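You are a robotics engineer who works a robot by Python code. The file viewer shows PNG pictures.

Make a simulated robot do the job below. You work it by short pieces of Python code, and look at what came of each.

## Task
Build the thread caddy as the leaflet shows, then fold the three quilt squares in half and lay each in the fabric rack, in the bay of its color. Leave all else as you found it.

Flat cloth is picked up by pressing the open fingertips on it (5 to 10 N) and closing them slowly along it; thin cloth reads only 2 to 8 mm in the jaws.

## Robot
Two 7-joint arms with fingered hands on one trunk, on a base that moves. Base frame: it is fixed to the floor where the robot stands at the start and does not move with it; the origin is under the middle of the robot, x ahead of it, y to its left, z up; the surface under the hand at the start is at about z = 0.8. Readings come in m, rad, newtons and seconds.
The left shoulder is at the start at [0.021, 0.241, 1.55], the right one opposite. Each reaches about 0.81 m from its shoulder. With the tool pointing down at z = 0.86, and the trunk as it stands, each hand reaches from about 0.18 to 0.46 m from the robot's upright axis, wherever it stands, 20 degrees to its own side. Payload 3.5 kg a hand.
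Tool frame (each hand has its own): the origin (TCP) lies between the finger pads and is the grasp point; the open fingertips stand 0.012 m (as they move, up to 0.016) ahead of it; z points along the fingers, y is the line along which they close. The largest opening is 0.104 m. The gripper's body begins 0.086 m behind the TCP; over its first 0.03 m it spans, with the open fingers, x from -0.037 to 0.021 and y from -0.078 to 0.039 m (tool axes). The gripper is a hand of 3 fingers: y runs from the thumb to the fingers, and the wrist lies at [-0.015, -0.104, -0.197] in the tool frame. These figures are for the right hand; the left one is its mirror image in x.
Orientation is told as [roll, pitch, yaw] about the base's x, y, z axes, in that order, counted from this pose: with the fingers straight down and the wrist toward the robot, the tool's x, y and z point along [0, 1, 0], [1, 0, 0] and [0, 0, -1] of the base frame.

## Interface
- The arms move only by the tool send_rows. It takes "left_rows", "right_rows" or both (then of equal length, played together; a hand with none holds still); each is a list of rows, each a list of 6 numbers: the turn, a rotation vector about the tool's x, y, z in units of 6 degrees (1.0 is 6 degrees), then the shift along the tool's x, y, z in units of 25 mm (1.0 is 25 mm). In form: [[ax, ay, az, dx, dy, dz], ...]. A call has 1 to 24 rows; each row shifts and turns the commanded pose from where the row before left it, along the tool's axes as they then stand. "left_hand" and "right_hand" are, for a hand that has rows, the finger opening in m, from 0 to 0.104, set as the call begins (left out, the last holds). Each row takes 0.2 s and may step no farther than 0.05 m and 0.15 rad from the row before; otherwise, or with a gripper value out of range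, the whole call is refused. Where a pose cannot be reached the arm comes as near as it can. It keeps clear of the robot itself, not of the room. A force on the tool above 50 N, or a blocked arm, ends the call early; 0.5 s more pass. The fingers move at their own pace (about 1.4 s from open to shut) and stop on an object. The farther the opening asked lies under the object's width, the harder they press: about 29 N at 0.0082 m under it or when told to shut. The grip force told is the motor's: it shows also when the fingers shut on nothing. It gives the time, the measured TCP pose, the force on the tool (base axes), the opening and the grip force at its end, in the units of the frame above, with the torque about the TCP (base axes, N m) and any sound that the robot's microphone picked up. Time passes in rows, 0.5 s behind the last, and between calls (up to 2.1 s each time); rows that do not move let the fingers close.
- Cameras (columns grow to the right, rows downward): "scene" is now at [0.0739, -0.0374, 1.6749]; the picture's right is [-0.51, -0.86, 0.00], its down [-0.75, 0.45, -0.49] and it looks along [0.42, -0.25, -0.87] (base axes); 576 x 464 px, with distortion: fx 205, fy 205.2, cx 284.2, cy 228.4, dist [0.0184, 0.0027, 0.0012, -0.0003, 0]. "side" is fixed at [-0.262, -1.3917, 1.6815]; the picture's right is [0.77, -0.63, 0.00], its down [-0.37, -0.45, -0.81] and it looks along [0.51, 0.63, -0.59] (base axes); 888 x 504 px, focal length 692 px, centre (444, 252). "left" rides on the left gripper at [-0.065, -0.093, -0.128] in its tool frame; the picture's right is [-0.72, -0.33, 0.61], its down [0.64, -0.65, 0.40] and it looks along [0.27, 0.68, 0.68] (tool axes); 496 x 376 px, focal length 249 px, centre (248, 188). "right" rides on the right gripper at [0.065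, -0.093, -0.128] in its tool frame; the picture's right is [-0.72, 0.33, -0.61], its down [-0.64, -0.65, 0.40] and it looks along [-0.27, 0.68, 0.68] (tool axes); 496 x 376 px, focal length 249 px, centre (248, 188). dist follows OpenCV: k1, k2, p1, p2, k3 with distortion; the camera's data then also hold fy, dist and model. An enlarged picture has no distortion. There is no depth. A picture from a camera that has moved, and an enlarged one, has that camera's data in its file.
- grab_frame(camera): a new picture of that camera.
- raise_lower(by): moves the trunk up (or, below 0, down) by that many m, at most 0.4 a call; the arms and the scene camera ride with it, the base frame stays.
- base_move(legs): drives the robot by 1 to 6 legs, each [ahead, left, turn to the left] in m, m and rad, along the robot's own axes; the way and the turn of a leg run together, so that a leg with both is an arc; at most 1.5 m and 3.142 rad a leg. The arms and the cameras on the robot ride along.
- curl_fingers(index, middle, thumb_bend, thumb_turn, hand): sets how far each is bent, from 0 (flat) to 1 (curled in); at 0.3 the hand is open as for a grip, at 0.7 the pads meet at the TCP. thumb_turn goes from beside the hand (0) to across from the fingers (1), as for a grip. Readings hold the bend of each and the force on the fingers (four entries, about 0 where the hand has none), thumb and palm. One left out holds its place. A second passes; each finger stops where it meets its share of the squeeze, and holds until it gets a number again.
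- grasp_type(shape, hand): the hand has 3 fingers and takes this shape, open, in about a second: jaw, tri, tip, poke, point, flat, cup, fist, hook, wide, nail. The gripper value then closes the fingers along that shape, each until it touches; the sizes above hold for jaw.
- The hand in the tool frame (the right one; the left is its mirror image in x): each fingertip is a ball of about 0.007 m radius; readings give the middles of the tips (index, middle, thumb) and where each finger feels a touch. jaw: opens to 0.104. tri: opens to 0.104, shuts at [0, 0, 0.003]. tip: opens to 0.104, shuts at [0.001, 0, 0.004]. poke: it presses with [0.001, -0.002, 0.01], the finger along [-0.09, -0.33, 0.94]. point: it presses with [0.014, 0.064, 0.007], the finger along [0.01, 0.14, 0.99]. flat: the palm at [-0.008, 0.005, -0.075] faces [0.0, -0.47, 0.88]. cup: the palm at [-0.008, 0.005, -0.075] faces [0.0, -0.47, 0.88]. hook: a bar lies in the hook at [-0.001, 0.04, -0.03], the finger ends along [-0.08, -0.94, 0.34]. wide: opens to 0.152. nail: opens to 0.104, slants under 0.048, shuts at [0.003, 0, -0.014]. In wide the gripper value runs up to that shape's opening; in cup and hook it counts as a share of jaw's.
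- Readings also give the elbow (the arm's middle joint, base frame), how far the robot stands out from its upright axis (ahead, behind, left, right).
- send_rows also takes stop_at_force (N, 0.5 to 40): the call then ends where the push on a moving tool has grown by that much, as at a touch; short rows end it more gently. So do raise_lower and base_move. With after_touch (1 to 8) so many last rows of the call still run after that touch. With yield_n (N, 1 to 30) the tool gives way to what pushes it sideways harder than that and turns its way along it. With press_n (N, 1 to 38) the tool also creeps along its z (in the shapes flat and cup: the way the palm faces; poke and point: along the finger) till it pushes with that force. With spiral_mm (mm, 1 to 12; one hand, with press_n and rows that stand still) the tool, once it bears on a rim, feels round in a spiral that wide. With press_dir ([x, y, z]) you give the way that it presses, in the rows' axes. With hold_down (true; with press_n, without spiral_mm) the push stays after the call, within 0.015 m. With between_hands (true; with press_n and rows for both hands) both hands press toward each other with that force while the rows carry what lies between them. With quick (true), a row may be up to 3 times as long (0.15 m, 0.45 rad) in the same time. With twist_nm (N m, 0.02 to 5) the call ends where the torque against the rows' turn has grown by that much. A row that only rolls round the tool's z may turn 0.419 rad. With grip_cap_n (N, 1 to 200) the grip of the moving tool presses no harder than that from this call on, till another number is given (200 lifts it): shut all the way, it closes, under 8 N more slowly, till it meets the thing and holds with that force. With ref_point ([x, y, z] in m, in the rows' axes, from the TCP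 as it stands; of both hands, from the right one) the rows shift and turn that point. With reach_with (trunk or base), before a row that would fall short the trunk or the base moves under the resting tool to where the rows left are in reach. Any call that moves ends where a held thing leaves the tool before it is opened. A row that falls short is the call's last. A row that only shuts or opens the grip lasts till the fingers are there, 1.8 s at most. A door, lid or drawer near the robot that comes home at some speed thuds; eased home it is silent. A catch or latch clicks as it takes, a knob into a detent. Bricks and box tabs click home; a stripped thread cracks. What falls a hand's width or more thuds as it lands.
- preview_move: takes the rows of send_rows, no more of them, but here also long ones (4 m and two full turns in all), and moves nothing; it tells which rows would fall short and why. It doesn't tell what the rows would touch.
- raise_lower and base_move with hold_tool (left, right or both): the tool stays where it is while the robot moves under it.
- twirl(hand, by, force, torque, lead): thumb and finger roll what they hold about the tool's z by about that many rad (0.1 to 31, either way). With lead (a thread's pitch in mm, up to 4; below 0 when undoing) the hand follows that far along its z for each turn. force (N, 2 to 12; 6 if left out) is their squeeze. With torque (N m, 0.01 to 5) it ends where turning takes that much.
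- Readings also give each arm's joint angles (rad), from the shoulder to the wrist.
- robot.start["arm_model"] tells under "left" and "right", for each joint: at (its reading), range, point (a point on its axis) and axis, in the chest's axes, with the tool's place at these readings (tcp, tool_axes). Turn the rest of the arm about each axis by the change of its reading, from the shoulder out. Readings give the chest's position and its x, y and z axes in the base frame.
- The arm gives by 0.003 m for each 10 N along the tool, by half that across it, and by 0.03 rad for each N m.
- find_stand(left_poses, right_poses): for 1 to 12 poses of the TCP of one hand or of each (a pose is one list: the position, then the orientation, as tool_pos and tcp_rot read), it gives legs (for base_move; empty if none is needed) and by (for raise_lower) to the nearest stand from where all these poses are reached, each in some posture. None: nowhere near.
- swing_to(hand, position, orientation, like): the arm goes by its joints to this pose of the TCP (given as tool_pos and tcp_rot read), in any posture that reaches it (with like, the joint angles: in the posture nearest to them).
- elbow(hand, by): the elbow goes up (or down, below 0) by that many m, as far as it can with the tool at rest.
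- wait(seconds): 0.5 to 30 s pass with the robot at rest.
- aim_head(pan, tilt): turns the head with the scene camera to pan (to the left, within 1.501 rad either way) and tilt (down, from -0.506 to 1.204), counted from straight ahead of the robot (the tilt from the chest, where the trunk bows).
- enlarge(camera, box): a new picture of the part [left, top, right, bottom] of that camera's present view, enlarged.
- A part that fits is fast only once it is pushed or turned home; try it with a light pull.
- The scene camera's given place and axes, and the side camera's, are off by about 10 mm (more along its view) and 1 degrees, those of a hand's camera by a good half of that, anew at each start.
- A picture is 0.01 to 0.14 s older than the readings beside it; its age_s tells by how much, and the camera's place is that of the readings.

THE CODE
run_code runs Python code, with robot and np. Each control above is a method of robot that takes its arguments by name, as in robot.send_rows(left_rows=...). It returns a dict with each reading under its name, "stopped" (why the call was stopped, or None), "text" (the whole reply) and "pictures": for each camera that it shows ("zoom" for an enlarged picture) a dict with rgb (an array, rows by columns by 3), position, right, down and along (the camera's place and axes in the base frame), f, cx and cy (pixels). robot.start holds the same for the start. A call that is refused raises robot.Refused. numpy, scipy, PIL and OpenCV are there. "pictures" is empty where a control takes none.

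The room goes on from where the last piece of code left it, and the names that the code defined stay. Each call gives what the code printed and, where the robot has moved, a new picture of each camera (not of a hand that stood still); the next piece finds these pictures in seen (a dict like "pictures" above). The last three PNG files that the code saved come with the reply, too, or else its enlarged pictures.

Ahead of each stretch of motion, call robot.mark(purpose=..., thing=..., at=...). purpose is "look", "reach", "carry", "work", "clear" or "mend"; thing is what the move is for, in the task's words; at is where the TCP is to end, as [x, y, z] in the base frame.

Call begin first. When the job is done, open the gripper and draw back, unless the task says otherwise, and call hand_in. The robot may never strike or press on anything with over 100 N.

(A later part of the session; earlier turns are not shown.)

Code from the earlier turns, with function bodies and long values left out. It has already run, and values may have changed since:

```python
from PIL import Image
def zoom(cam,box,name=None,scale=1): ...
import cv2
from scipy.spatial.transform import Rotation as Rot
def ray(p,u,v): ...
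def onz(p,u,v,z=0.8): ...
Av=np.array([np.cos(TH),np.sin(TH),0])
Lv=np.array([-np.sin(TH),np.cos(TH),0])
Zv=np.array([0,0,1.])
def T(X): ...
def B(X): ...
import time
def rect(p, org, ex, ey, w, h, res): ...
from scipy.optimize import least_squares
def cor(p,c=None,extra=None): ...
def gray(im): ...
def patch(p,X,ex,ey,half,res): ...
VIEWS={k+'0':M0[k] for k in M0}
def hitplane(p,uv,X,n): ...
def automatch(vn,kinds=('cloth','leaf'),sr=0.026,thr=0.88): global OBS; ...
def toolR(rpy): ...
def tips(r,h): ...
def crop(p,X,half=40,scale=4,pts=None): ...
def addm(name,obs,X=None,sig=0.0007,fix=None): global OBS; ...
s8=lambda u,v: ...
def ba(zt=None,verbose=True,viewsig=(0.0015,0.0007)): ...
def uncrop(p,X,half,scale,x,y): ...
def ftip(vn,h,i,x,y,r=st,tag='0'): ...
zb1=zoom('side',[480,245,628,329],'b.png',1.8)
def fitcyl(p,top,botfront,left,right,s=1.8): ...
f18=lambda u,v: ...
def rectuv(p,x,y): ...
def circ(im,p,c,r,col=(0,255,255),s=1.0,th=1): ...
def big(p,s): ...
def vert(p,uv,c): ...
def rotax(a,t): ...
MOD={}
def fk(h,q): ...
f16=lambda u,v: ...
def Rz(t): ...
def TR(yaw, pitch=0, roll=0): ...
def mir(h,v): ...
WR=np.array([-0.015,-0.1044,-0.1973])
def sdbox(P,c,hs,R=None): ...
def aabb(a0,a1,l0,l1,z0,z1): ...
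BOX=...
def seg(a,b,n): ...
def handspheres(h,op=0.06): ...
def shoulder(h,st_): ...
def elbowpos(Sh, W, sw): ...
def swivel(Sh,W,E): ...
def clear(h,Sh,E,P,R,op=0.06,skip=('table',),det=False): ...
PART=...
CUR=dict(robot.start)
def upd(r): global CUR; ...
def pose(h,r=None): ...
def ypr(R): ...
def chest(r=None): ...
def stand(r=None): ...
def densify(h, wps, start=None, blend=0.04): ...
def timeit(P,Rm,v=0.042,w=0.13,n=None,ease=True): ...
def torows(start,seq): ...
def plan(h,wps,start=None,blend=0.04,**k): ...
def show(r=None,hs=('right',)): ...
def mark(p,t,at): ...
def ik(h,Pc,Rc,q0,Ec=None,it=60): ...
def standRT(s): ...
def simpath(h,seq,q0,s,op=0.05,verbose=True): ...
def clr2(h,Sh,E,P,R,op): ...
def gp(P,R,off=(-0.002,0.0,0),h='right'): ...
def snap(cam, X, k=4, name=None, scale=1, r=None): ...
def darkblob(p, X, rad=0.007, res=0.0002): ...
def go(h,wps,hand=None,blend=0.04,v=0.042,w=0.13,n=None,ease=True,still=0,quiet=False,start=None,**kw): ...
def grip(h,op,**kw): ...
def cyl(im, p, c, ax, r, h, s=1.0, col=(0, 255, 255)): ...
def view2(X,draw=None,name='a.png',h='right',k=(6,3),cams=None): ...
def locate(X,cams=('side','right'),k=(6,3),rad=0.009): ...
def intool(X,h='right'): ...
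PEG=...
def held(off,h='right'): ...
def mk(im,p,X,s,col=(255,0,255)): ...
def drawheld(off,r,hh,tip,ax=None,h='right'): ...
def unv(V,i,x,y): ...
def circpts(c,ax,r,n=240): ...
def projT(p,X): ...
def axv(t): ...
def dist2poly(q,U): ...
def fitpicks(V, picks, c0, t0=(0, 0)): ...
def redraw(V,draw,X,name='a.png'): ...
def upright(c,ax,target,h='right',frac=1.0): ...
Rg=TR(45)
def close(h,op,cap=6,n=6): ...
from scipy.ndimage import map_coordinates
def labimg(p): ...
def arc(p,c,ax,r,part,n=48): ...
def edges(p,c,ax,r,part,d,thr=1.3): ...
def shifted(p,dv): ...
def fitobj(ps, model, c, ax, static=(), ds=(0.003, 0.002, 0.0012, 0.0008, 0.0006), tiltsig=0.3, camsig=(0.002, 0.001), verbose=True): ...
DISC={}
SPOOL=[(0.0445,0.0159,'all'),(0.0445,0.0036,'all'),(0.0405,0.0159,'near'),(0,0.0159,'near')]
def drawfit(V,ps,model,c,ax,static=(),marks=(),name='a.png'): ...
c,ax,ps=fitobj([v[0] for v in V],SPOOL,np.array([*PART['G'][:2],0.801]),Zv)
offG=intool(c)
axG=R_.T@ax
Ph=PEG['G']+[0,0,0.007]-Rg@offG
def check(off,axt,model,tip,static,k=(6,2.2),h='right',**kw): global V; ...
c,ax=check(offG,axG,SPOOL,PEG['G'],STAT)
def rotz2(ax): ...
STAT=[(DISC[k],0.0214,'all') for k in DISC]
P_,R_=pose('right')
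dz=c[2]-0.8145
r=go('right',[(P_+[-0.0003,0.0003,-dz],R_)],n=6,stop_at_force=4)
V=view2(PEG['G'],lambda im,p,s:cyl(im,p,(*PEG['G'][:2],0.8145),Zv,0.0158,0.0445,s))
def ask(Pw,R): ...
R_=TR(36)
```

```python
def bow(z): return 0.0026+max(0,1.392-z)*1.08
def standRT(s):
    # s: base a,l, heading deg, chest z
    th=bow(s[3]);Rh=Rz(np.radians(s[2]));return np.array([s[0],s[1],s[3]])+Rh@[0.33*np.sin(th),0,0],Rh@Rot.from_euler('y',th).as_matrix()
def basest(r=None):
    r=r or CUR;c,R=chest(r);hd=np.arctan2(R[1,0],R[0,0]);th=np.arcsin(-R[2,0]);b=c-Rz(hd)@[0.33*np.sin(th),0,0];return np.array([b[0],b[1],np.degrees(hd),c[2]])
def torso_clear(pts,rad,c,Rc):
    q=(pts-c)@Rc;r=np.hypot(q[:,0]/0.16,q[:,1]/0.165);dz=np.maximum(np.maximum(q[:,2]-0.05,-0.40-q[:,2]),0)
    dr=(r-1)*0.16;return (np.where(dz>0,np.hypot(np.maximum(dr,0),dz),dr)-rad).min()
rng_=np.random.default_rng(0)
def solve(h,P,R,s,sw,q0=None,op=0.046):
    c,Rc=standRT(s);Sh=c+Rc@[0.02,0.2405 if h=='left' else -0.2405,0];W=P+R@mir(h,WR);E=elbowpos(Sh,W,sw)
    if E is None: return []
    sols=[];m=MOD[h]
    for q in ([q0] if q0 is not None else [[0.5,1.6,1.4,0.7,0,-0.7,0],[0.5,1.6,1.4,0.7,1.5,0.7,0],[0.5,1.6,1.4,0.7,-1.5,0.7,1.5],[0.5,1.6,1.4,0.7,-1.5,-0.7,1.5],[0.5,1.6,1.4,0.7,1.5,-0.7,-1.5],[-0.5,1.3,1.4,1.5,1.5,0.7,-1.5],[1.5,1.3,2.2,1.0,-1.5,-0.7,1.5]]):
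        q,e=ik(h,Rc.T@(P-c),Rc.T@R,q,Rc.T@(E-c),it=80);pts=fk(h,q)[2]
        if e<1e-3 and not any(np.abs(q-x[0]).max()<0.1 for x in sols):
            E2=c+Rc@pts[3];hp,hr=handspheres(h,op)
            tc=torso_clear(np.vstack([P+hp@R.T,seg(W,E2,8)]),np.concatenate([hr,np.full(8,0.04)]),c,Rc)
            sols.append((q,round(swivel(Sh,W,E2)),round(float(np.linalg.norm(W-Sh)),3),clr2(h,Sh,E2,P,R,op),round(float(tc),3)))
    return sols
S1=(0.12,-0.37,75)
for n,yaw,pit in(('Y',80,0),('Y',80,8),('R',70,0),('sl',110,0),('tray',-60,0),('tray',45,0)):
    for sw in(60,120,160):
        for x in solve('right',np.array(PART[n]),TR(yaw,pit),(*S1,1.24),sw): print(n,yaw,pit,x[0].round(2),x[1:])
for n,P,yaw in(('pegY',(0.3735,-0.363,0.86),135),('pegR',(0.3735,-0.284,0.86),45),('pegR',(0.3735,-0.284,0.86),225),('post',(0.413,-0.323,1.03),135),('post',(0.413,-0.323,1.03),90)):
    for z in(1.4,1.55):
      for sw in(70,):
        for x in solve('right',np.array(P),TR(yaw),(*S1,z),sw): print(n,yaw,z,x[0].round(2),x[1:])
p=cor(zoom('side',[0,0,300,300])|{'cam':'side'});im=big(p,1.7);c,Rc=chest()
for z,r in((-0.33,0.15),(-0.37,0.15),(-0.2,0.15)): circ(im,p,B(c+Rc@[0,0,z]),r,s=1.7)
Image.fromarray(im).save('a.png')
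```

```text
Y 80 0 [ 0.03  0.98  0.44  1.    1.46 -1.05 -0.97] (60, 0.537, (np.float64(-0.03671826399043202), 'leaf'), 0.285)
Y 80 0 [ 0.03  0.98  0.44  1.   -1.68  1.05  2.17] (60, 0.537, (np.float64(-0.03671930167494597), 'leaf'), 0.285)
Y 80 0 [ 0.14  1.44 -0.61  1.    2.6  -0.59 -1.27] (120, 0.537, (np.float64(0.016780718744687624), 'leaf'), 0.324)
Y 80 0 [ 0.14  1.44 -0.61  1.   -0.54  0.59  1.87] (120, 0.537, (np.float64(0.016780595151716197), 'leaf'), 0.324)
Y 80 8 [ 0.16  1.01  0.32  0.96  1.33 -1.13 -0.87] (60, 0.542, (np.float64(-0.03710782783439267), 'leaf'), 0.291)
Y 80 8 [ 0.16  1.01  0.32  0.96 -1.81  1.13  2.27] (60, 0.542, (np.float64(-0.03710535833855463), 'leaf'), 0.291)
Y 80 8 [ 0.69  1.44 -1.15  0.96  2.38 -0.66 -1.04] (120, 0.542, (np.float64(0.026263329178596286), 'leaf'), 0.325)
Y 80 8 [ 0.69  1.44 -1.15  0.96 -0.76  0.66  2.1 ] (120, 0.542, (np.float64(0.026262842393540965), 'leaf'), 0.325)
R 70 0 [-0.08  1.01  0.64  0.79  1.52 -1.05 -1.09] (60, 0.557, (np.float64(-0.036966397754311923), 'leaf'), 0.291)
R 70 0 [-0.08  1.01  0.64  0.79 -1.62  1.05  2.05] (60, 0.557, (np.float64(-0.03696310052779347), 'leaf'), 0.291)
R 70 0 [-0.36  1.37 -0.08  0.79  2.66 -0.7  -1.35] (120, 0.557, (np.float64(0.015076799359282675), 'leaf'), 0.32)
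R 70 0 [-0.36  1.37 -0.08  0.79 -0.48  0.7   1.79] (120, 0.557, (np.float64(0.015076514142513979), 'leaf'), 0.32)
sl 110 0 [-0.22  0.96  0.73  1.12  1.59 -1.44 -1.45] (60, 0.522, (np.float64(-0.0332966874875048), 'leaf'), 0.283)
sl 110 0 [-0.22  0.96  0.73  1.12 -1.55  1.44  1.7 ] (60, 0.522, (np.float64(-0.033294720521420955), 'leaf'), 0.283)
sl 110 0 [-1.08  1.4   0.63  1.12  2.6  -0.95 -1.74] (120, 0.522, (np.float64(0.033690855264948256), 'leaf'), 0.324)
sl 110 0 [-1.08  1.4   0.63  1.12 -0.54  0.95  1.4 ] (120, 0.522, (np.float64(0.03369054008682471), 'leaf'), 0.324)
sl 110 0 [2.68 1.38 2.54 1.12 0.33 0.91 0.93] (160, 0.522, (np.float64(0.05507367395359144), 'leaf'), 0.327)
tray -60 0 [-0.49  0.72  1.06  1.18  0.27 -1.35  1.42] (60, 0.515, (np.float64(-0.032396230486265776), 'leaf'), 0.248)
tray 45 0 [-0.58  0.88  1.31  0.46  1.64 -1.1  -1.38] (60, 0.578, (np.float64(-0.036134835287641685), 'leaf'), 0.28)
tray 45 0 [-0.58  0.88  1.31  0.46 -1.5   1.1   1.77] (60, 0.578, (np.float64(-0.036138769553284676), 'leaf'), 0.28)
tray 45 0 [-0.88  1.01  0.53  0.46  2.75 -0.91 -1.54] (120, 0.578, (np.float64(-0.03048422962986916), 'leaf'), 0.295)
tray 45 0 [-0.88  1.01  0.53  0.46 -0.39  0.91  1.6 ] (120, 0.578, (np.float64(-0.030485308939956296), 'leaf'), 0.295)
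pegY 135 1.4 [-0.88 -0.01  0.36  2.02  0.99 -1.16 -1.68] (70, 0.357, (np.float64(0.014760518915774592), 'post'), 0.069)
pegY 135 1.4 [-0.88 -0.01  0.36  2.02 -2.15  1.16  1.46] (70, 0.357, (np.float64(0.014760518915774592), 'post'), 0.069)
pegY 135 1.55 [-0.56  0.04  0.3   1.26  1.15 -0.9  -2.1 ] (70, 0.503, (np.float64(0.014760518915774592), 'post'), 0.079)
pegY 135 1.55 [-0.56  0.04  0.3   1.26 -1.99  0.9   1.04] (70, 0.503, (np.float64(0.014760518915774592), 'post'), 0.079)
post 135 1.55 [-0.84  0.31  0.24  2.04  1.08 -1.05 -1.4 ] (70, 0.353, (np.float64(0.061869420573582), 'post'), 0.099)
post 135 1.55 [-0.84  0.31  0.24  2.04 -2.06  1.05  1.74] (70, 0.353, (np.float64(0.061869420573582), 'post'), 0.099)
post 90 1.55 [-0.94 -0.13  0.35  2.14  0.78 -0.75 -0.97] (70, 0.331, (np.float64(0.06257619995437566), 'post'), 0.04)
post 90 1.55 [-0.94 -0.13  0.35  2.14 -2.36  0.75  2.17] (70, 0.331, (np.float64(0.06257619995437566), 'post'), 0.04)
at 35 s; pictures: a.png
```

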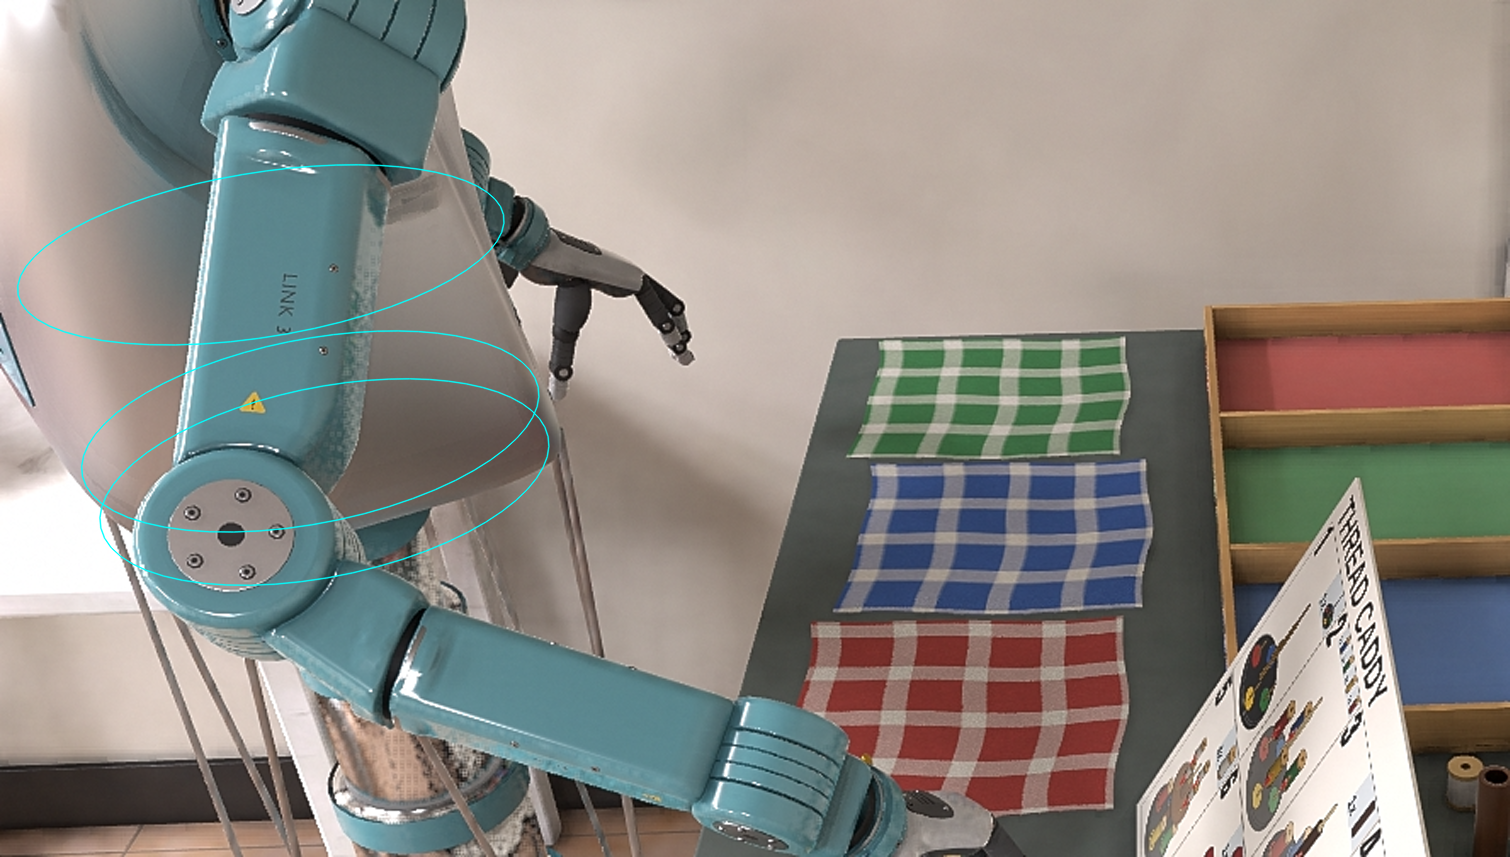

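```python
def wrap(x): return (x+np.pi)%(2*np.pi)-np.pi
def Ry(t): return np.array([[np.cos(t),0,np.sin(t)],[0,1,0],[-np.sin(t),0,np.cos(t)]])
def Rx(t): return np.array([[1,0,0],[0,np.cos(t),-np.sin(t)],[0,np.sin(t),np.cos(t)]])
Rt0=np.array([[0,0.7987,-0.6018],[1,0,0],[0,-0.6018,-0.7987]])
def aik(Pc,Rc,Ec):
    # right arm, chest frame; all branches
    Sh=np.array([0.02,-0.2405,0]);W=Pc+Rc@WR;e0=np.array([0.0287,0,-0.3017]);f0=np.array([-0.0287,0,-0.2784])
    D=np.linalg.norm(W-Sh);l1,l2=np.linalg.norm(e0),np.linalg.norm(f0)
    q4=np.arccos(np.clip((D*D-l1*l1-l2*l2)/(2*l1*l2),-1,1))+np.arctan2(0.0287,0.3017)+np.arctan2(0.0287,0.2784)
    w0=e0+Ry(-q4)@f0
    def fr(w,e): u=w/np.linalg.norm(w);v=e-u*(e@u);v/=np.linalg.norm(v);return np.stack([u,v,np.cross(u,v)],1)
    R3=fr(W-Sh,Ec-Sh)@fr(w0,e0).T
    a,b,c=Rot.from_matrix(R3).as_euler('YXZ');sh=[np.array([-a,-b,-c]),np.array([wrap(-a+np.pi),wrap(np.pi+b),wrap(-c+np.pi)])]
    Rw=(R3@Ry(-q4)).T@Rc@Rt0.T;a,b,c=Rot.from_matrix(Rw).as_euler('ZYZ');wr=[np.array([-a,-b,-c]),np.array([wrap(-a+np.pi),b,wrap(-c+np.pi)])]
    return [np.concatenate([s,[q4],w]) for s in sh for w in wr]
RNG=MOD['right']['rng']
def margin(q): return np.minimum(q-RNG[:,0],RNG[:,1]-q).min()
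def sol2(P,R,s,sw,op=0.046,Dmax=0.574):
    c,Rc=standRT(s);Sh=c+Rc@[0.02,-0.2405,0];W=P+R@WR
    if np.linalg.norm(W-Sh)>Dmax: return None
    E=elbowpos(Sh,W,sw);qs=[q for q in aik(Rc.T@(P-c),Rc.T@R,Rc.T@(E-c)) if margin(q)>0.12]
    return qs,clr2('right',Sh,E,P,R,op),np.linalg.norm(W-Sh)
c,Rc=chest();P_,R_=pose('right');print([q.round(2) for q in aik(Rc.T@(P_-c),Rc.T@R_,Rc.T@(T(CUR['right_elbow'])-c))],CUR['right_joint angles'])
import warnings;warnings.filterwarnings('ignore')
t0=time.time()
for s0 in((0.12,-0.37,75),(0.12,-0.37,90),(0.12,-0.30,90)):
  print(s0)
  for n in('Y','R','sl','tray','w1','w2','w3','cush'):
    P=np.array(PART[n]);best={}
    for yaw in range(-135,151,15):
     for pit in(0,8):
      R=TR(yaw,pit)
      for z in(1.23,1.27):
        for sw in(140,160,180):
            x=sol2(P,R,(*s0,z),sw)
            if x is None or not x[0]: continue
            key=yaw>0
            if x[1][0]>best.get(key,(-9,))[0]: best[key]=(round(float(x[1][0]),3),x[1][1],yaw,pit,z,sw,round(float(x[2]),3),[q.round(1).tolist() for q in x[0]][:2])
    for k in sorted(best): print('  ',n,*best[k])
print(time.time()-t0)
```

```text
[array([-0.71,  0.5 ,  0.72,  1.46,  1.52, -0.89, -1.23]), array([-0.71,  0.5 ,  0.72,  1.46, -1.62,  0.89,  1.91]), array([ 2.43,  2.64, -2.42,  1.46,  1.52, -0.89, -1.23]), array([ 2.43,  2.64, -2.42,  1.46, -1.62,  0.89,  1.91])] [-0.705, 0.497, 0.726, 1.459, 1.511, -0.892, -1.227]
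(0.12, -0.37, 75)
   Y 0.013 leaf -90 8 1.23 140 0.57 [[1.6, 1.0, -2.3, 0.6, 2.0, -1.4, 2.4], [1.6, 1.0, -2.3, 0.6, -1.2, 1.4, -0.7]]
   Y 0.044 leaf 75 8 1.23 160 0.53 [[-1.0, 1.9, -0.1, 1.1, 0.3, 0.5, 1.6]]
   R 0.03 leaf -60 8 1.27 140 0.562 [[1.3, 1.2, -2.2, 0.7, 1.7, -1.0, 2.0], [1.3, 1.2, -2.2, 0.7, -1.5, 1.0, -1.1]]
   R 0.035 wall 75 8 1.23 140 0.564 [[0.9, 1.5, -1.6, 0.7, -0.2, 0.8, 1.7]]
   sl 0.039 strut -120 8 1.23 140 0.521 [[-1.0, 1.9, 0.3, 1.1, -1.0, 1.4, -0.1]]
   sl 0.059 strut 120 0 1.23 160 0.533 [[-0.6, 1.8, -0.5, 1.0, 0.2, 1.1, 0.9]]
   tray 0.032 leaf -75 8 1.23 180 0.536 [[0.3, 1.7, -1.7, 1.0, 2.3, -0.6, 1.8], [0.3, 1.7, -1.7, 1.0, -0.9, 0.6, -1.4]]
   tray 0.003 leaf 30 8 1.27 180 0.571 [[-0.9, 1.3, -0.5, 0.6, -2.4, -0.7, -1.5], [-0.9, 1.3, -0.5, 0.6, 0.7, 0.7, 1.6]]
   w1 0.011 leaf -135 8 1.23 140 0.562 [[1.6, 1.1, -2.4, 0.7, -0.9, 1.4, -0.0]]
   w1 0.03 leaf 105 8 1.23 160 0.513 [[-0.9, 1.9, -0.1, 1.2, 0.3, 0.7, 1.2]]
   w2 0.026 wall -135 8 1.23 140 0.556 [[1.5, 1.3, -2.3, 0.8, -1.0, 1.4, -0.2]]
   w2 0.042 leaf 105 8 1.23 180 0.538 [[-0.9, 1.8, -0.5, 1.0, -2.5, -1.0, -2.3], [-0.9, 1.8, -0.5, 1.0, 0.6, 1.0, 0.8]]
   w3 0.025 wall -60 8 1.27 140 0.56 [[1.1, 1.3, -1.9, 0.8, 1.6, -1.0, 2.0], [1.1, 1.3, -1.9, 0.8, -1.5, 1.0, -1.2]]
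   w3 0.022 wall 60 8 1.23 140 0.56 [[-0.7, 1.5, -0.1, 0.8, -0.2, 0.7, 1.9]]
   cush 0.043 leaf -105 8 1.23 180 0.505 [[-0.7, 1.9, -0.7, 1.2, 2.5, -0.8, 2.4], [-0.7, 1.9, -0.7, 1.2, -0.7, 0.8, -0.7]]
   cush 0.042 leaf 105 8 1.23 180 0.549 [[0.2, 1.7, -1.6, 0.9, -2.7, -1.1, -2.4], [0.2, 1.7, -1.6, 0.9, 0.5, 1.1, 0.7]]
(0.12, -0.37, 90)
   Y 0.04 leaf -60 0 1.23 180 0.519 [[-1.0, 2.0, -0.3, 1.1, 2.1, -0.8, 2.3], [-1.0, 2.0, -0.3, 1.1, -1.0, 0.8, -0.9]]
   Y 0.042 leaf 90 8 1.23 180 0.553 [[2.6, 1.5, 2.3, 0.8, -2.5, -0.9, -2.0], [2.6, 1.5, 2.3, 0.8, 0.7, 0.9, 1.2]]
   R 0.034 wall -60 8 1.27 160 0.555 [[1.0, 1.5, -2.1, 0.8, 2.0, -0.8, 1.9], [1.0, 1.5, -2.1, 0.8, -1.2, 0.8, -1.2]]
   R 0.031 wall 60 8 1.27 180 0.572 [[-0.4, 1.4, -1.0, 0.6, -2.5, -0.8, -1.6], [-0.4, 1.4, -1.0, 0.6, 0.7, 0.8, 1.5]]
   sl 0.041 strut -120 0 1.23 160 0.537 [[-0.5, 1.7, -0.5, 1.0, 2.3, -1.4, 2.8], [-0.5, 1.7, -0.5, 1.0, -0.8, 1.4, -0.4]]
   sl 0.057 strut 120 8 1.27 180 0.54 [[0.2, 1.7, -1.7, 1.0, -2.6, -1.0, -2.4], [0.2, 1.7, -1.7, 1.0, 0.5, 1.0, 0.7]]
   tray 0.006 leaf -75 0 1.27 180 0.568 [[-1.0, 1.2, -0.4, 0.7, 2.1, -0.6, 1.8], [-1.0, 1.2, -0.4, 0.7, -1.0, 0.6, -1.4]]
   w1 0.043 leaf -75 0 1.23 180 0.493 [[-1.0, 2.1, -0.4, 1.3, 2.2, -0.8, 2.5], [-1.0, 2.1, -0.4, 1.3, -0.9, 0.8, -0.6]]
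   w1 0.033 leaf 135 8 1.23 180 0.545 [[-0.8, 1.7, -0.6, 0.9, -2.7, -1.1, -2.5], [-0.8, 1.7, -0.6, 0.9, 0.4, 1.1, 0.6]]
   w2 0.031 wall -120 8 1.23 180 0.542 [[2.5, 1.4, 2.4, 0.9, 2.7, -1.1, 2.5], [2.5, 1.4, 2.4, 0.9, -0.5, 1.1, -0.6]]
   w2 0.026 leaf 105 8 1.27 180 0.57 [[-0.7, 1.4, -0.7, 0.6, -2.6, -1.1, -2.3], [-0.7, 1.4, -0.7, 0.6, 0.5, 1.1, 0.9]]
   w3 0.025 wall -60 8 1.27 180 0.561 [[0.7, 1.5, -2.2, 0.8, 2.4, -0.7, 1.7], [0.7, 1.5, -2.2, 0.8, -0.8, 0.7, -1.4]]
   w3 0.013 leaf 45 0 1.27 180 0.567 [[-0.9, 1.3, -0.5, 0.7, -2.1, -0.7, -1.8], [-0.9, 1.3, -0.5, 0.7, 1.0, 0.7, 1.3]]
   cush 0.038 leaf -105 8 1.23 180 0.519 [[0.7, 1.8, -2.1, 1.1, 2.4, -0.8, 2.3], [0.7, 1.8, -2.1, 1.1, -0.7, 0.8, -0.9]]
   cush 0.001 leaf 60 8 1.23 140 0.529 [[1.7, 2.3, -2.4, 1.1, -0.2, 0.7, 1.6]]
(0.12, -0.3, 90)
   Y 0.06 wall -75 0 1.23 180 0.522 [[-0.9, 1.9, -0.5, 1.1, 2.2, -0.9, 2.3], [-0.9, 1.9, -0.5, 1.1, -0.9, 0.9, -0.8]]
   Y 0.042 leaf 90 8 1.23 180 0.553 [[1.0, 1.7, -2.4, 0.8, -2.5, -0.9, -2.1], [1.0, 1.7, -2.4, 0.8, 0.6, 0.9, 1.1]]
   R 0.034 wall -60 8 1.23 180 0.532 [[0.1, 1.7, -1.5, 1.0, 2.3, -0.6, 1.8], [0.1, 1.7, -1.5, 1.0, -0.9, 0.6, -1.4]]
   R 0.02 wall 30 8 1.23 140 0.535 [[1.7, 2.1, -2.4, 1.0, 2.6, -0.4, -0.6], [1.7, 2.1, -2.4, 1.0, -0.6, 0.4, 2.6]]
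   sl 0.043 leaf -105 0 1.27 180 0.517 [[-0.8, 1.8, -0.6, 1.2, 2.4, -1.0, 2.5], [-0.8, 1.8, -0.6, 1.2, -0.7, 1.0, -0.6]]
   sl 0.057 strut 120 8 1.23 180 0.534 [[0.9, 1.8, -2.3, 1.0, -2.7, -1.1, -2.5], [0.9, 1.8, -2.3, 1.0, 0.4, 1.1, 0.6]]
   w1 0.051 leaf -75 0 1.23 180 0.469 [[-0.7, 2.0, -0.6, 1.5, 2.0, -0.7, 2.6], [-0.7, 2.0, -0.6, 1.5, -1.1, 0.7, -0.5]]
   w1 0.035 leaf 135 8 1.23 180 0.542 [[0.4, 1.7, -1.8, 1.0, 0.4, 1.1, 0.5]]
   w2 0.031 wall -120 8 1.27 180 0.556 [[-0.1, 1.5, -1.3, 0.8, 2.6, -1.0, 2.4], [-0.1, 1.5, -1.3, 0.8, -0.5, 1.0, -0.7]]
   w2 -0.011 leaf 45 8 1.23 140 0.503 [[1.6, 2.3, -2.4, 1.3, -0.4, 0.4, 2.0]]
   w3 0.025 wall -60 8 1.27 180 0.562 [[-0.7, 1.5, -0.7, 0.7, 2.4, -0.6, 1.6], [-0.7, 1.5, -0.7, 0.7, -0.8, 0.6, -1.6]]
   cush 0.02 leaf -90 0 1.23 180 0.511 [[1.0, 1.8, -2.4, 1.2, 2.1, -0.7, 2.3], [1.0, 1.8, -2.4, 1.2, -1.1, 0.7, -0.9]]
10.483556032180786
at 35 s; pictures: none, as the robot has not moved
```

```python
st=robot.start
def replay(h,q0,z,wps,start,label,actual,blend=0.04):
    seq,_=plan(h,wps,start=start,blend=blend,v=0.02,w=0.06);o=simpath(h,seq,q0,(0,0,36,z),verbose=False);print(label,'model',o[-1][0].round(3),'\n     actual',np.array(actual))
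replay('left',st['left_joint angles'],1.5494,[(T([0.30,0.22,1.08]),TR(36))],pose('left',st),'left park',[-0.148, 0.775, -0.682, 2.168, -0.079, -1.121, 1.016])
replay('right',[-0.34, 0.543, 1.222, 1.168, 0.401, -0.923, 0.227],1.36,[((0.5112,-0.5992,0.8304),TR(-45))],(np.array([0.5151,-0.5995,0.9045]),TR(-45)),'down',[-0.237, 0.583, 1.148, 0.824, 0.422, -0.653, 0.136])
replay('right',[-0.239, 0.583, 1.15, 0.826, 0.421, -0.653, 0.138],1.36,[((0.4515,-0.5932,0.8633),TR(-45))],(np.array([0.5112,-0.5992,0.8304]),TR(-45)),'mend',[-0.424, 0.377, 1.246, 1.255, 0.442, -0.836, 0.19])
replay('right',[-0.546, 0.223, 0.426, 2.093, -0.185, -1.335, 1.183],1.36,[((0.4536,-0.282,0.8841),TR(-41.9,-3.1,-11))],(np.array([0.4522,-0.284,0.8876]),TR(-42)),'turn',[-0.438, 0.25, 0.314, 2.026, -0.356, -1.518, 1.141])
replay('right',[-0.494, 0.759, 0.785, 0.916, 1.663, -1.093, -1.508],1.36,[((0.514,-0.4508,0.8319),TR(45))],(np.array([0.516,-0.4519,0.8664]),TR(45)),'gdown',[-0.349, 0.766, 0.724, 0.7, 1.658, -1.093, -1.667])
replay('right',[-0.351, 0.766, 0.724, 0.702, 1.656, -1.093, -1.665],1.36,[((0.514,-0.4508,0.88),TR(45)),((0.4517,-0.3622,0.8856),TR(45))],(np.array([0.514,-0.4508,0.8319]),TR(45)),'gcarry',[-0.801, 0.513, 0.792, 1.607, 1.501, -0.923, -1.103])
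```

```text
left park model [-0.137  0.785 -0.699  2.165 -0.08  -1.121  1.032] 
     actual [-0.148  0.775 -0.682  2.168 -0.079 -1.121  1.016]
down model [-0.237  0.58   1.149  0.829  0.411 -0.655  0.145] 
     actual [-0.237  0.583  1.148  0.824  0.422 -0.653  0.136]
mend model [-0.425  0.379  1.243  1.247  0.448 -0.83   0.187] 
     actual [-0.424  0.377  1.246  1.255  0.442 -0.836  0.19 ]
turn model [-0.434  0.253  0.307  2.021 -0.358 -1.518  1.147] 
     actual [-0.438  0.25   0.314  2.026 -0.356 -1.518  1.141]
gdown model [-0.349  0.765  0.717  0.702  1.659 -1.083 -1.659] 
     actual [-0.349  0.766  0.724  0.7    1.658 -1.093 -1.667]
gcarry model [-0.787  0.513  0.793  1.599  1.492 -0.93  -1.106] 
     actual [-0.801  0.513  0.792  1.607  1.501 -0.923 -1.103]
at 35 s; pictures: none, as the robot has not moved
```

```python
t0=time.time()
def bestpick(n,s0,pits=(0,),zs=(1.24,1.27),yaws=range(-135,151,15),sws=(140,155,170,185),top=1):
    P=np.array(PART[n]);res=[]
    for yaw in yaws:
     for pit in pits:
      R=TR(yaw,pit)
      for z in zs:
        for sw in sws:
            x=sol2(P,R,(*s0,z),sw,Dmax=0.568)
            if x is None: continue
            qs=[q for q in x[0] if q[5]>0 and -0.95<q[0]<1.5 and abs(q[2])<2.3]
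            if qs: res.append((round(float(x[1][0]),3),x[1][1],yaw,pit,z,sw,round(float(x[2]),3),qs[0].round(2).tolist()))
    res.sort(key=lambda r:-r[0]);return res[:top]
for a0 in(0.12,0.135):
 for l0,hd in((-0.33,80),(-0.36,80),(-0.36,86),(-0.33,72)):
    print(a0,l0,hd)
    for n in('Y','R','sl','tray','w1','w2','w3','cush'):
        print('    ',n,[b[:7] for ys in(range(-135,0,15),range(15,151,15)) for b in bestpick(n,(a0,l0,hd),yaws=ys)])
print(time.time()-t0)
```

```text
0.12 -0.33 80
     Y [(0.022, 'leaf', -75, 0, 1.27, 140, 0.561), (0.036, 'leaf', 75, 0, 1.24, 170, 0.526)]
     R [(0.025, 'leaf', -45, 0, 1.24, 170, 0.509), (0.034, 'wall', 60, 0, 1.24, 170, 0.547)]
     sl [(0.041, 'strut', -120, 0, 1.27, 140, 0.549), (0.059, 'strut', 120, 0, 1.24, 185, 0.539)]
     tray [(0.014, 'leaf', -75, 0, 1.27, 185, 0.561)]
     w1 [(0.016, 'leaf', -105, 0, 1.27, 140, 0.558), (0.027, 'leaf', 105, 0, 1.24, 170, 0.521)]
     w2 [(0.019, 'leaf', -120, 0, 1.24, 140, 0.559), (0.021, 'leaf', 90, 0, 1.27, 185, 0.558)]
     w3 [(0.026, 'leaf', -60, 0, 1.24, 155, 0.533), (0.018, 'leaf', 45, 0, 1.27, 170, 0.56)]
     cush [(0.037, 'leaf', -105, 0, 1.24, 185, 0.523), (-0.032, 'leaf', 15, 0, 1.24, 185, 0.455)]
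0.12 -0.36 80
     Y [(0.011, 'leaf', -60, 0, 1.27, 140, 0.548), (0.036, 'leaf', 75, 0, 1.24, 170, 0.527)]
     R [(0.023, 'leaf', -45, 0, 1.24, 155, 0.515), (0.034, 'wall', 60, 0, 1.24, 170, 0.544)]
     sl [(0.037, 'leaf', -120, 0, 1.27, 140, 0.558), (0.059, 'strut', 120, 0, 1.24, 170, 0.538)]
     tray [(0.02, 'leaf', -75, 0, 1.27, 185, 0.553)]
     w1 [(0.01, 'leaf', -90, 0, 1.27, 140, 0.55), (0.026, 'leaf', 105, 0, 1.24, 170, 0.523)]
     w2 [(0.018, 'leaf', -105, 0, 1.24, 140, 0.542), (0.027, 'leaf', 90, 0, 1.24, 185, 0.539)]
     w3 [(0.022, 'leaf', -60, 0, 1.27, 155, 0.552), (0.021, 'leaf', 60, 0, 1.24, 185, 0.565)]
     cush [(0.037, 'leaf', -105, 0, 1.24, 170, 0.523), (-0.023, 'leaf', 30, 0, 1.24, 185, 0.465)]
0.12 -0.36 86
     Y [(0.019, 'leaf', -75, 0, 1.27, 140, 0.565), (0.034, 'leaf', 75, 0, 1.24, 170, 0.53)]
     R [(0.027, 'leaf', -60, 0, 1.24, 155, 0.535), (0.031, 'leaf', 60, 0, 1.27, 185, 0.563)]
     sl [(0.041, 'strut', -120, 0, 1.24, 155, 0.539), (0.057, 'leaf', 120, 0, 1.24, 185, 0.544)]
     tray [(0.012, 'leaf', -75, 0, 1.27, 185, 0.563)]
     w1 [(0.015, 'leaf', -90, 0, 1.27, 140, 0.541), (0.024, 'leaf', 105, 0, 1.24, 170, 0.526)]
     w2 [(0.019, 'leaf', -120, 0, 1.24, 155, 0.564), (0.018, 'leaf', 90, 0, 1.27, 185, 0.56)]
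     w3 [(0.027, 'leaf', -60, 0, 1.24, 170, 0.537), (0.018, 'leaf', 45, 0, 1.27, 185, 0.562)]
     cush [(0.035, 'leaf', -105, 0, 1.24, 185, 0.527)]
0.12 -0.33 72
     Y [(0.03, 'leaf', 90, 0, 1.24, 140, 0.551)]
     R [(0.02, 'leaf', -60, 0, 1.27, 140, 0.554), (0.034, 'wall', 60, 0, 1.24, 155, 0.542)]
     sl [(0.006, 'leaf', -75, 0, 1.24, 170, 0.472), (0.059, 'strut', 120, 0, 1.24, 170, 0.536)]
     tray [(0.023, 'leaf', -75, 0, 1.24, 185, 0.538)]
     w1 [(-0.037, 'leaf', -15, 0, 1.24, 155, 0.422), (0.023, 'leaf', 120, 0, 1.24, 140, 0.545)]
     w2 [(0.017, 'leaf', -120, 0, 1.24, 140, 0.563), (0.026, 'leaf', 90, 0, 1.24, 170, 0.537)]
     w3 [(0.018, 'leaf', -60, 0, 1.27, 140, 0.553), (0.022, 'leaf', 60, 0, 1.24, 170, 0.563)]
     cush [(0.038, 'leaf', -105, 0, 1.24, 170, 0.521), (0.018, 'leaf', 75, 0, 1.24, 185, 0.534)]
0.135 -0.33 80
     Y [(0.028, 'leaf', -75, 0, 1.27, 140, 0.548), (0.049, 'leaf', 90, 0, 1.24, 170, 0.537)]
     R [(0.037, 'leaf', -60, 0, 1.24, 155, 0.516), (0.034, 'wall', 60, 0, 1.24, 170, 0.534)]
     sl [(0.043, 'leaf', -105, 0, 1.24, 170, 0.498), (0.059, 'strut', 120, 0, 1.24, 155, 0.525)]
     tray []
     w1 [(0.02, 'leaf', -105, 0, 1.27, 140, 0.546), (0.04, 'leaf', 120, 0, 1.24, 170, 0.53)]
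     w2 [(0.026, 'leaf', -105, 0, 1.27, 140, 0.539), (0.033, 'leaf', 90, 0, 1.24, 185, 0.532)]
     w3 [(0.028, 'wall', -60, 0, 1.24, 155, 0.519), (0.018, 'wall', 45, 0, 1.24, 185, 0.534)]
     cush [(0.039, 'wall', -105, 0, 1.24, 155, 0.509), (-0.03, 'leaf', 15, 0, 1.24, 185, 0.443)]
0.135 -0.36 80
     Y [(0.02, 'leaf', -75, 0, 1.27, 140, 0.561), (0.046, 'leaf', 90, 0, 1.24, 155, 0.539)]
     R [(0.03, 'leaf', -60, 0, 1.27, 140, 0.54), (0.034, 'wall', 60, 0, 1.24, 155, 0.53)]
     sl [(0.04, 'leaf', -105, 0, 1.24, 170, 0.508), (0.059, 'strut', 120, 0, 1.24, 155, 0.524)]
     tray [(0.011, 'wall', -90, 0, 1.27, 140, 0.562)]
     w1 [(0.013, 'leaf', -105, 0, 1.27, 140, 0.559), (0.034, 'leaf', 120, 0, 1.27, 155, 0.548)]
     w2 [(0.024, 'leaf', -105, 0, 1.27, 140, 0.546), (0.035, 'leaf', 90, 0, 1.24, 185, 0.526)]
     w3 [(0.028, 'wall', -60, 0, 1.24, 140, 0.523), (0.025, 'wall', 60, 0, 1.27, 155, 0.564)]
     cush [(0.039, 'wall', -105, 0, 1.24, 155, 0.509), (-0.021, 'leaf', 30, 0, 1.24, 185, 0.452)]
0.135 -0.36 86
     Y [(0.026, 'leaf', -90, 0, 1.24, 140, 0.561), (0.046, 'leaf', 90, 0, 1.24, 170, 0.542)]
     R [(0.035, 'leaf', -60, 0, 1.24, 170, 0.521), (0.04, 'leaf', 75, 0, 1.24, 185, 0.563)]
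     sl [(0.042, 'leaf', -105, 0, 1.24, 185, 0.504), (0.059, 'strut', 120, 0, 1.24, 155, 0.529)]
     tray []
     w1 [(0.027, 'leaf', -60, 0, 1.24, 170, 0.462), (0.037, 'leaf', 120, 0, 1.24, 170, 0.534)]
     w2 [(0.033, 'leaf', -105, 0, 1.24, 170, 0.527), (0.008, 'leaf', 60, 0, 1.24, 185, 0.486)]
     w3 [(0.028, 'wall', -60, 0, 1.24, 155, 0.524), (0.015, 'wall', 15, 0, 1.24, 185, 0.499)]
     cush [(0.039, 'wall', -105, 0, 1.24, 170, 0.514)]
0.135 -0.33 72
     Y [(0.019, 'leaf', -75, 0, 1.27, 140, 0.563), (0.041, 'leaf', 75, 0, 1.24, 155, 0.512)]
     R [(0.029, 'leaf', -60, 0, 1.27, 140, 0.541), (0.038, 'leaf', 75, 0, 1.27, 155, 0.568)]
     sl [(0.037, 'strut', -135, 0, 1.27, 140, 0.563), (0.059, 'strut', 120, 0, 1.24, 155, 0.522)]
     tray [(0.03, 'leaf', -75, 0, 1.24, 185, 0.525)]
     w1 [(0.012, 'leaf', -105, 0, 1.27, 140, 0.561), (0.032, 'leaf', 105, 0, 1.24, 155, 0.508)]
     w2 [(0.024, 'leaf', -105, 0, 1.27, 140, 0.546), (0.037, 'leaf', 90, 0, 1.24, 185, 0.523)]
     w3 [(0.027, 'leaf', -60, 0, 1.27, 140, 0.539), (0.025, 'wall', 60, 0, 1.27, 155, 0.563)]
     cush [(0.039, 'wall', -105, 0, 1.24, 155, 0.508), (0.032, 'leaf', 90, 0, 1.24, 185, 0.545)]
15.697583436965942
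at 35 s; pictures: none, as the robot has not moved
```

```python
p=cor(zb1)
b1=T(onz(p,*f18(1135,170),0.8008));b2=T(onz(p,*f18(158,206),0.8008));print('rack foot',b1,b2)
for q in((1155,10),(125,46),(640,25)):
    o,d=ray(p,*f18(*q));print('rack top',T(o+d*((B(b1)-o)@Lv)/(d@Lv)))
P_,R_=pose('right');ps=V[0][0];pr=V[1][0]
def onplane(p,uv,x):
    o,d=ray(p,*uv);o=R_.T@(T(o)-P_);d=R_.T@T(d);return o+d*(x-o[0])/d[0]
print('mid DIP',onplane(ps,unv(V,0,677,308),-0.021),'mid PIP',onplane(ps,unv(V,0,706,172),-0.025),'thumb IP',onplane(ps,unv(V,0,302,455),-0.009))
print('idx DIP',onplane(pr,unv(V,1,1393,48),0.016),'thumb IP',onplane(pr,unv(V,1,1248,652),0.009))
print(CUR['right_fingertips'])
sc=cor(VIEWS['scene1']);im=rect(sc,B([1.02,0.66,0.848]),-Lv,-Av,0.95,0.45,0.0006)[0];Image.fromarray(im).save('a.png')
```

```text
rack foot [ 0.966  -0.1305  0.8008] [ 0.7733 -0.1311  0.8008]
rack top [ 0.9653 -0.1305  0.8395]
rack top [ 0.7654 -0.1305  0.8393]
rack top [ 0.865  -0.1305  0.8401]
mid DIP [-0.021   0.0419 -0.0103] mid PIP [-0.025   0.0488 -0.0419] thumb IP [-0.009  -0.0373 -0.0205]
idx DIP [ 0.016   0.0324 -0.0171] thumb IP [ 0.009  -0.0402 -0.0227]
[[0.0061, 0.0303, 0.0041], [-0.0106, 0.0301, 0.0043], [-0.0002, -0.0313, 0.0041]]
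at 35 s; pictures: a.png
```

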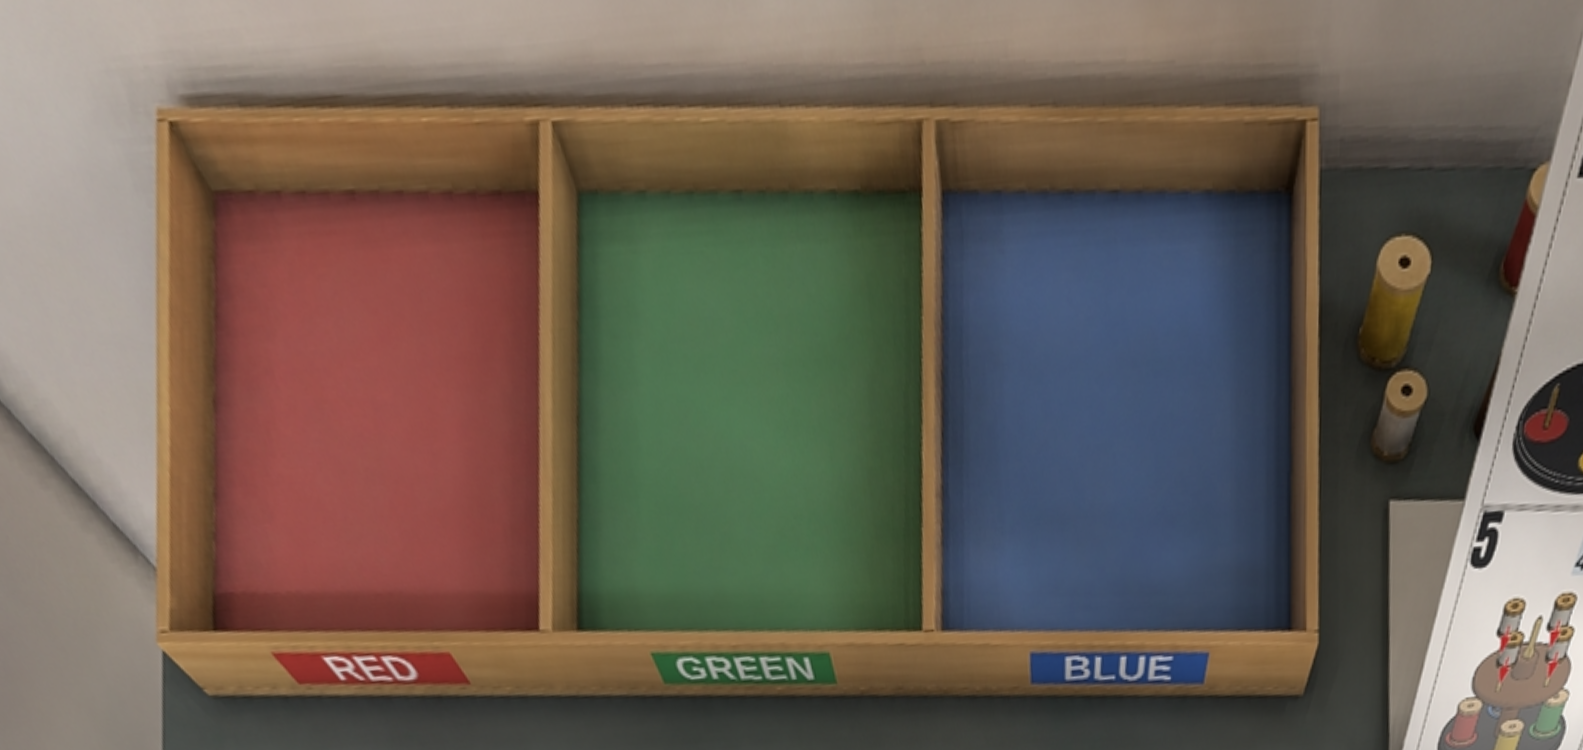

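```python
BOX['rack']=aabb(0.64,0.966,-0.1305,0.57,0.8,0.84)
S1=(0.125,-0.35,74.);ZL=1.245
PART['Y']=(0.8655,-0.1822,0.835)
RY=TR(82);PY=gp(PART['Y'],RY,(-0.002,0,0))
x=sol2(PY,RY,(*S1,ZL),165);print([q.round(2) for q in x[0]],x[1:])
qf=[q for q in x[0] if q[5]>0 and q[0]<1.6][0]
def line(P0_,P1,R,n): return [(np.array(P0_)+(np.array(P1)-P0_)*t,R) for t in np.linspace(0,1,n+1)[1:]]
o=simpath('right',line(PY,PY+[-0.01,0,0.29],RY,10),qf,(*S1,ZL),0.042);qh=o[-1][0]
def fkw(h,q,s): c,Rc=standRT(s);p,R,pts,_=fk(h,q);return c+Rc@p,Rc@R,c+pts@Rc.T
def trunksim(q,s,z1,hold=False,n=8,h='right',verbose=False):
    P,R,_=fkw(h,q,s)
    for z in np.linspace(s[3],z1,n+1)[1:]:
        o=simpath(h,[(P+[0,0,0 if hold else z-s[3]],R)],q,(*s[:3],z),verbose=verbose);q=o[-1][0]
    return q
s_now=basest();print(s_now)
qs=trunksim(qh,(*s_now[:3],ZL),s_now[3]);Ps,Rs,_=fkw('right',qs,s_now);print('swing target',qs.round(2),Ps,ypr(Rs))
P_,R_=pose('right');o=simpath('right',line(P_,P_+[0.02,-0.02,0.15],R_,5),CUR['right_joint angles'],s_now);q0=o[-1][0]
def swingsim(q0,q1,s,h='right',n=12):
    for t in np.linspace(0,1,n+1):
        P,R,pts=fkw(h,q0+(q1-q0)*t,s);print(P.round(3),ypr(R).round(0),'%.3f %s'%clear(h,pts[1],pts[3],P,R,0.046))
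swingsim(q0,qs,s_now)
```

```text
[] ((np.float64(0.0425981137104758), 'leaf'), np.float64(0.5339661580318068))
Traceback (most recent call last):
  File "code41", line 7, in <module>
    qf=[q for q in x[0] if q[5]>0 and q[0]<1.6][0]
       ~~~~~~~~~~~~~~~~~~~~~~~~~~~~~~~~~~~~~~~~^^^
IndexError: list index out of range
at 35 s; pictures: none, as the robot has not moved
```

```python
def scan(P,R,s,sws=range(120,200,10),op=0.042):
    for sw in sws:
        x=sol2(P,R,s,sw,op)
        if x is None: print('  far');return
        print('   sw',sw,'clr %.3f %s'%x[1],'D %.3f'%x[2],[q.round(2).tolist() for q in x[0] if q[5]>0])
for S_ in((0.125,-0.35,74.),(0.125,-0.35,80.),(0.125,-0.33,78.)):
  print(S_)
  for n,yaw in(('Y',82),('R',68),('sl',115)):
    print(' ',n);scan(np.array(PART[n]),TR(yaw),(*S_,1.245),range(130,195,10))
```

```text
(0.125, -0.35, 74.0)
  Y
   sw 130 clr 0.029 leaf D 0.536 [[0.6, 1.49, -1.23, 1.01, -0.26, 0.58, 1.66]]
   sw 140 clr 0.034 leaf D 0.536 [[1.54, 1.47, -2.32, 1.01, 0.02, 0.57, 1.51]]
   sw 150 clr 0.039 leaf D 0.536 []
   sw 160 clr 0.042 leaf D 0.536 []
   sw 170 clr 0.043 leaf D 0.536 []
   sw 180 clr 0.043 leaf D 0.536 []
   sw 190 clr 0.042 leaf D 0.536 []
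  R
   sw 130 clr 0.025 leaf D 0.552 [[-0.49, 1.42, -0.12, 0.85, -0.24, 0.63, 1.7]]
   sw 140 clr 0.031 leaf D 0.552 [[-0.32, 1.49, -0.46, 0.85, 0.02, 0.62, 1.57]]
   sw 150 clr 0.036 leaf D 0.552 [[0.74, 1.53, -1.67, 0.85, 0.28, 0.63, 1.44]]
   sw 160 clr 0.039 wall D 0.552 []
   sw 170 clr 0.039 wall D 0.552 []
   sw 180 clr 0.039 wall D 0.552 []
   sw 190 clr 0.039 wall D 0.552 []
  sl
   sw 130 clr 0.045 leaf D 0.527 [[1.79, 1.67, -2.4, 1.08, -0.35, 0.99, 1.21]]
   sw 140 clr 0.052 leaf D 0.527 [[0.75, 1.63, -1.51, 1.08, -0.14, 0.96, 1.1]]
   sw 150 clr 0.056 leaf D 0.527 [[-0.21, 1.68, -0.7, 1.08, 0.07, 0.96, 0.99]]
   sw 160 clr 0.059 leaf D 0.527 [[-0.56, 1.75, -0.51, 1.08, 0.28, 0.98, 0.88]]
   sw 170 clr 0.061 strut D 0.527 [[-0.76, 1.83, -0.47, 1.08, 0.48, 1.01, 0.77]]
   sw 180 clr 0.061 strut D 0.527 [[-0.89, 1.9, -0.49, 1.08, 0.68, 1.06, 0.68]]
   sw 190 clr 0.061 strut D 0.527 [[-1.01, 1.98, -0.53, 1.08, 0.86, 1.13, 0.61]]
(0.125, -0.35, 80.0)
  Y
   sw 130 clr 0.027 leaf D 0.535 [[-0.9, 1.43, 0.28, 1.01, -0.26, 0.61, 1.62]]
   sw 140 clr 0.033 leaf D 0.535 []
   sw 150 clr 0.038 leaf D 0.535 [[-0.02, 1.6, -0.91, 1.01, 0.29, 0.62, 1.31]]
   sw 160 clr 0.041 leaf D 0.535 [[-0.78, 1.67, -0.3, 1.01, 0.55, 0.65, 1.18]]
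   sw 170 clr 0.043 leaf D 0.535 [[-0.96, 1.75, -0.29, 1.01, 0.79, 0.71, 1.07]]
   sw 180 clr 0.043 leaf D 0.535 []
   sw 190 clr 0.042 leaf D 0.535 []
  R
   sw 130 clr 0.021 leaf D 0.556 [[-0.9, 1.31, 0.3, 0.81, -0.23, 0.68, 1.65]]
   sw 140 clr 0.027 leaf D 0.556 [[-0.97, 1.37, 0.21, 0.81, 0.01, 0.68, 1.53]]
   sw 150 clr 0.033 leaf D 0.556 []
   sw 160 clr 0.036 leaf D 0.556 []
   sw 170 clr 0.039 wall D 0.556 [[0.28, 1.56, -1.52, 0.81, 0.72, 0.75, 1.23]]
   sw 180 clr 0.039 wall D 0.556 []
   sw 190 clr 0.039 wall D 0.556 []
  sl
   sw 130 clr 0.043 leaf D 0.529 [[1.77, 1.82, -2.38, 1.07, -0.36, 1.03, 1.17]]
   sw 140 clr 0.050 leaf D 0.529 [[1.49, 1.76, -2.25, 1.07, -0.16, 1.0, 1.07]]
   sw 150 clr 0.054 leaf D 0.529 [[1.05, 1.72, -1.98, 1.07, 0.05, 1.0, 0.96]]
   sw 160 clr 0.058 leaf D 0.529 [[0.44, 1.7, -1.52, 1.07, 0.25, 1.01, 0.85]]
   sw 170 clr 0.060 leaf D 0.529 [[-0.14, 1.73, -1.1, 1.07, 0.45, 1.04, 0.75]]
   sw 180 clr 0.061 leaf D 0.529 [[2.6, 1.37, 2.29, 1.07, 0.65, 1.09, 0.66], [-0.54, 1.77, -0.86, 1.07, 0.65, 1.09, 0.66]]
   sw 190 clr 0.060 leaf D 0.529 [[2.33, 1.31, 2.39, 1.07, 0.83, 1.15, 0.58], [-0.81, 1.83, -0.75, 1.07, 0.83, 1.15, 0.58]]
(0.125, -0.33, 78.0)
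  Y
   sw 130 clr 0.027 leaf D 0.534 [[-0.89, 1.43, 0.27, 1.03, -0.26, 0.62, 1.6]]
   sw 140 clr 0.033 leaf D 0.534 []
   sw 150 clr 0.038 leaf D 0.534 [[-0.28, 1.6, -0.65, 1.03, 0.29, 0.62, 1.3]]
   sw 160 clr 0.042 leaf D 0.534 [[-0.81, 1.68, -0.28, 1.03, 0.55, 0.66, 1.16]]
   sw 170 clr 0.044 leaf D 0.534 [[-0.96, 1.76, -0.28, 1.03, 0.78, 0.71, 1.05]]
   sw 180 clr 0.044 leaf D 0.534 []
   sw 190 clr 0.043 leaf D 0.534 []
  R
   sw 130 clr 0.021 leaf D 0.556 [[-0.87, 1.32, 0.27, 0.81, -0.23, 0.7, 1.63]]
   sw 140 clr 0.027 leaf D 0.556 [[-0.93, 1.38, 0.17, 0.81, 0.01, 0.69, 1.52]]
   sw 150 clr 0.032 leaf D 0.556 [[-0.98, 1.45, 0.06, 0.81, 0.26, 0.7, 1.41]]
   sw 160 clr 0.036 leaf D 0.556 [[-0.96, 1.52, -0.13, 0.81, 0.49, 0.73, 1.31]]
   sw 170 clr 0.039 wall D 0.556 [[1.19, 1.55, -2.44, 0.81, 0.72, 0.77, 1.22]]
   sw 180 clr 0.039 wall D 0.556 []
   sw 190 clr 0.039 wall D 0.556 []
  sl
   sw 130 clr 0.043 leaf D 0.529 [[1.77, 1.81, -2.38, 1.07, -0.37, 1.04, 1.16]]
   sw 140 clr 0.049 leaf D 0.529 [[1.47, 1.75, -2.23, 1.07, -0.17, 1.01, 1.05]]
   sw 150 clr 0.054 leaf D 0.529 [[1.0, 1.71, -1.92, 1.07, 0.04, 1.01, 0.94]]
   sw 160 clr 0.058 leaf D 0.529 [[0.35, 1.7, -1.43, 1.07, 0.24, 1.02, 0.84]]
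   sw 170 clr 0.060 leaf D 0.529 [[-0.21, 1.73, -1.03, 1.07, 0.44, 1.05, 0.74]]
   sw 180 clr 0.061 strut D 0.529 [[2.56, 1.36, 2.33, 1.07, 0.63, 1.1, 0.65], [-0.58, 1.78, -0.81, 1.07, 0.63, 1.1, 0.65]]
   sw 190 clr 0.061 leaf D 0.529 [[2.31, 1.3, 2.42, 1.07, 0.82, 1.16, 0.57], [-0.83, 1.84, -0.73, 1.07, 0.82, 1.16, 0.57]]
at 35 s; pictures: none, as the robot has not moved
```

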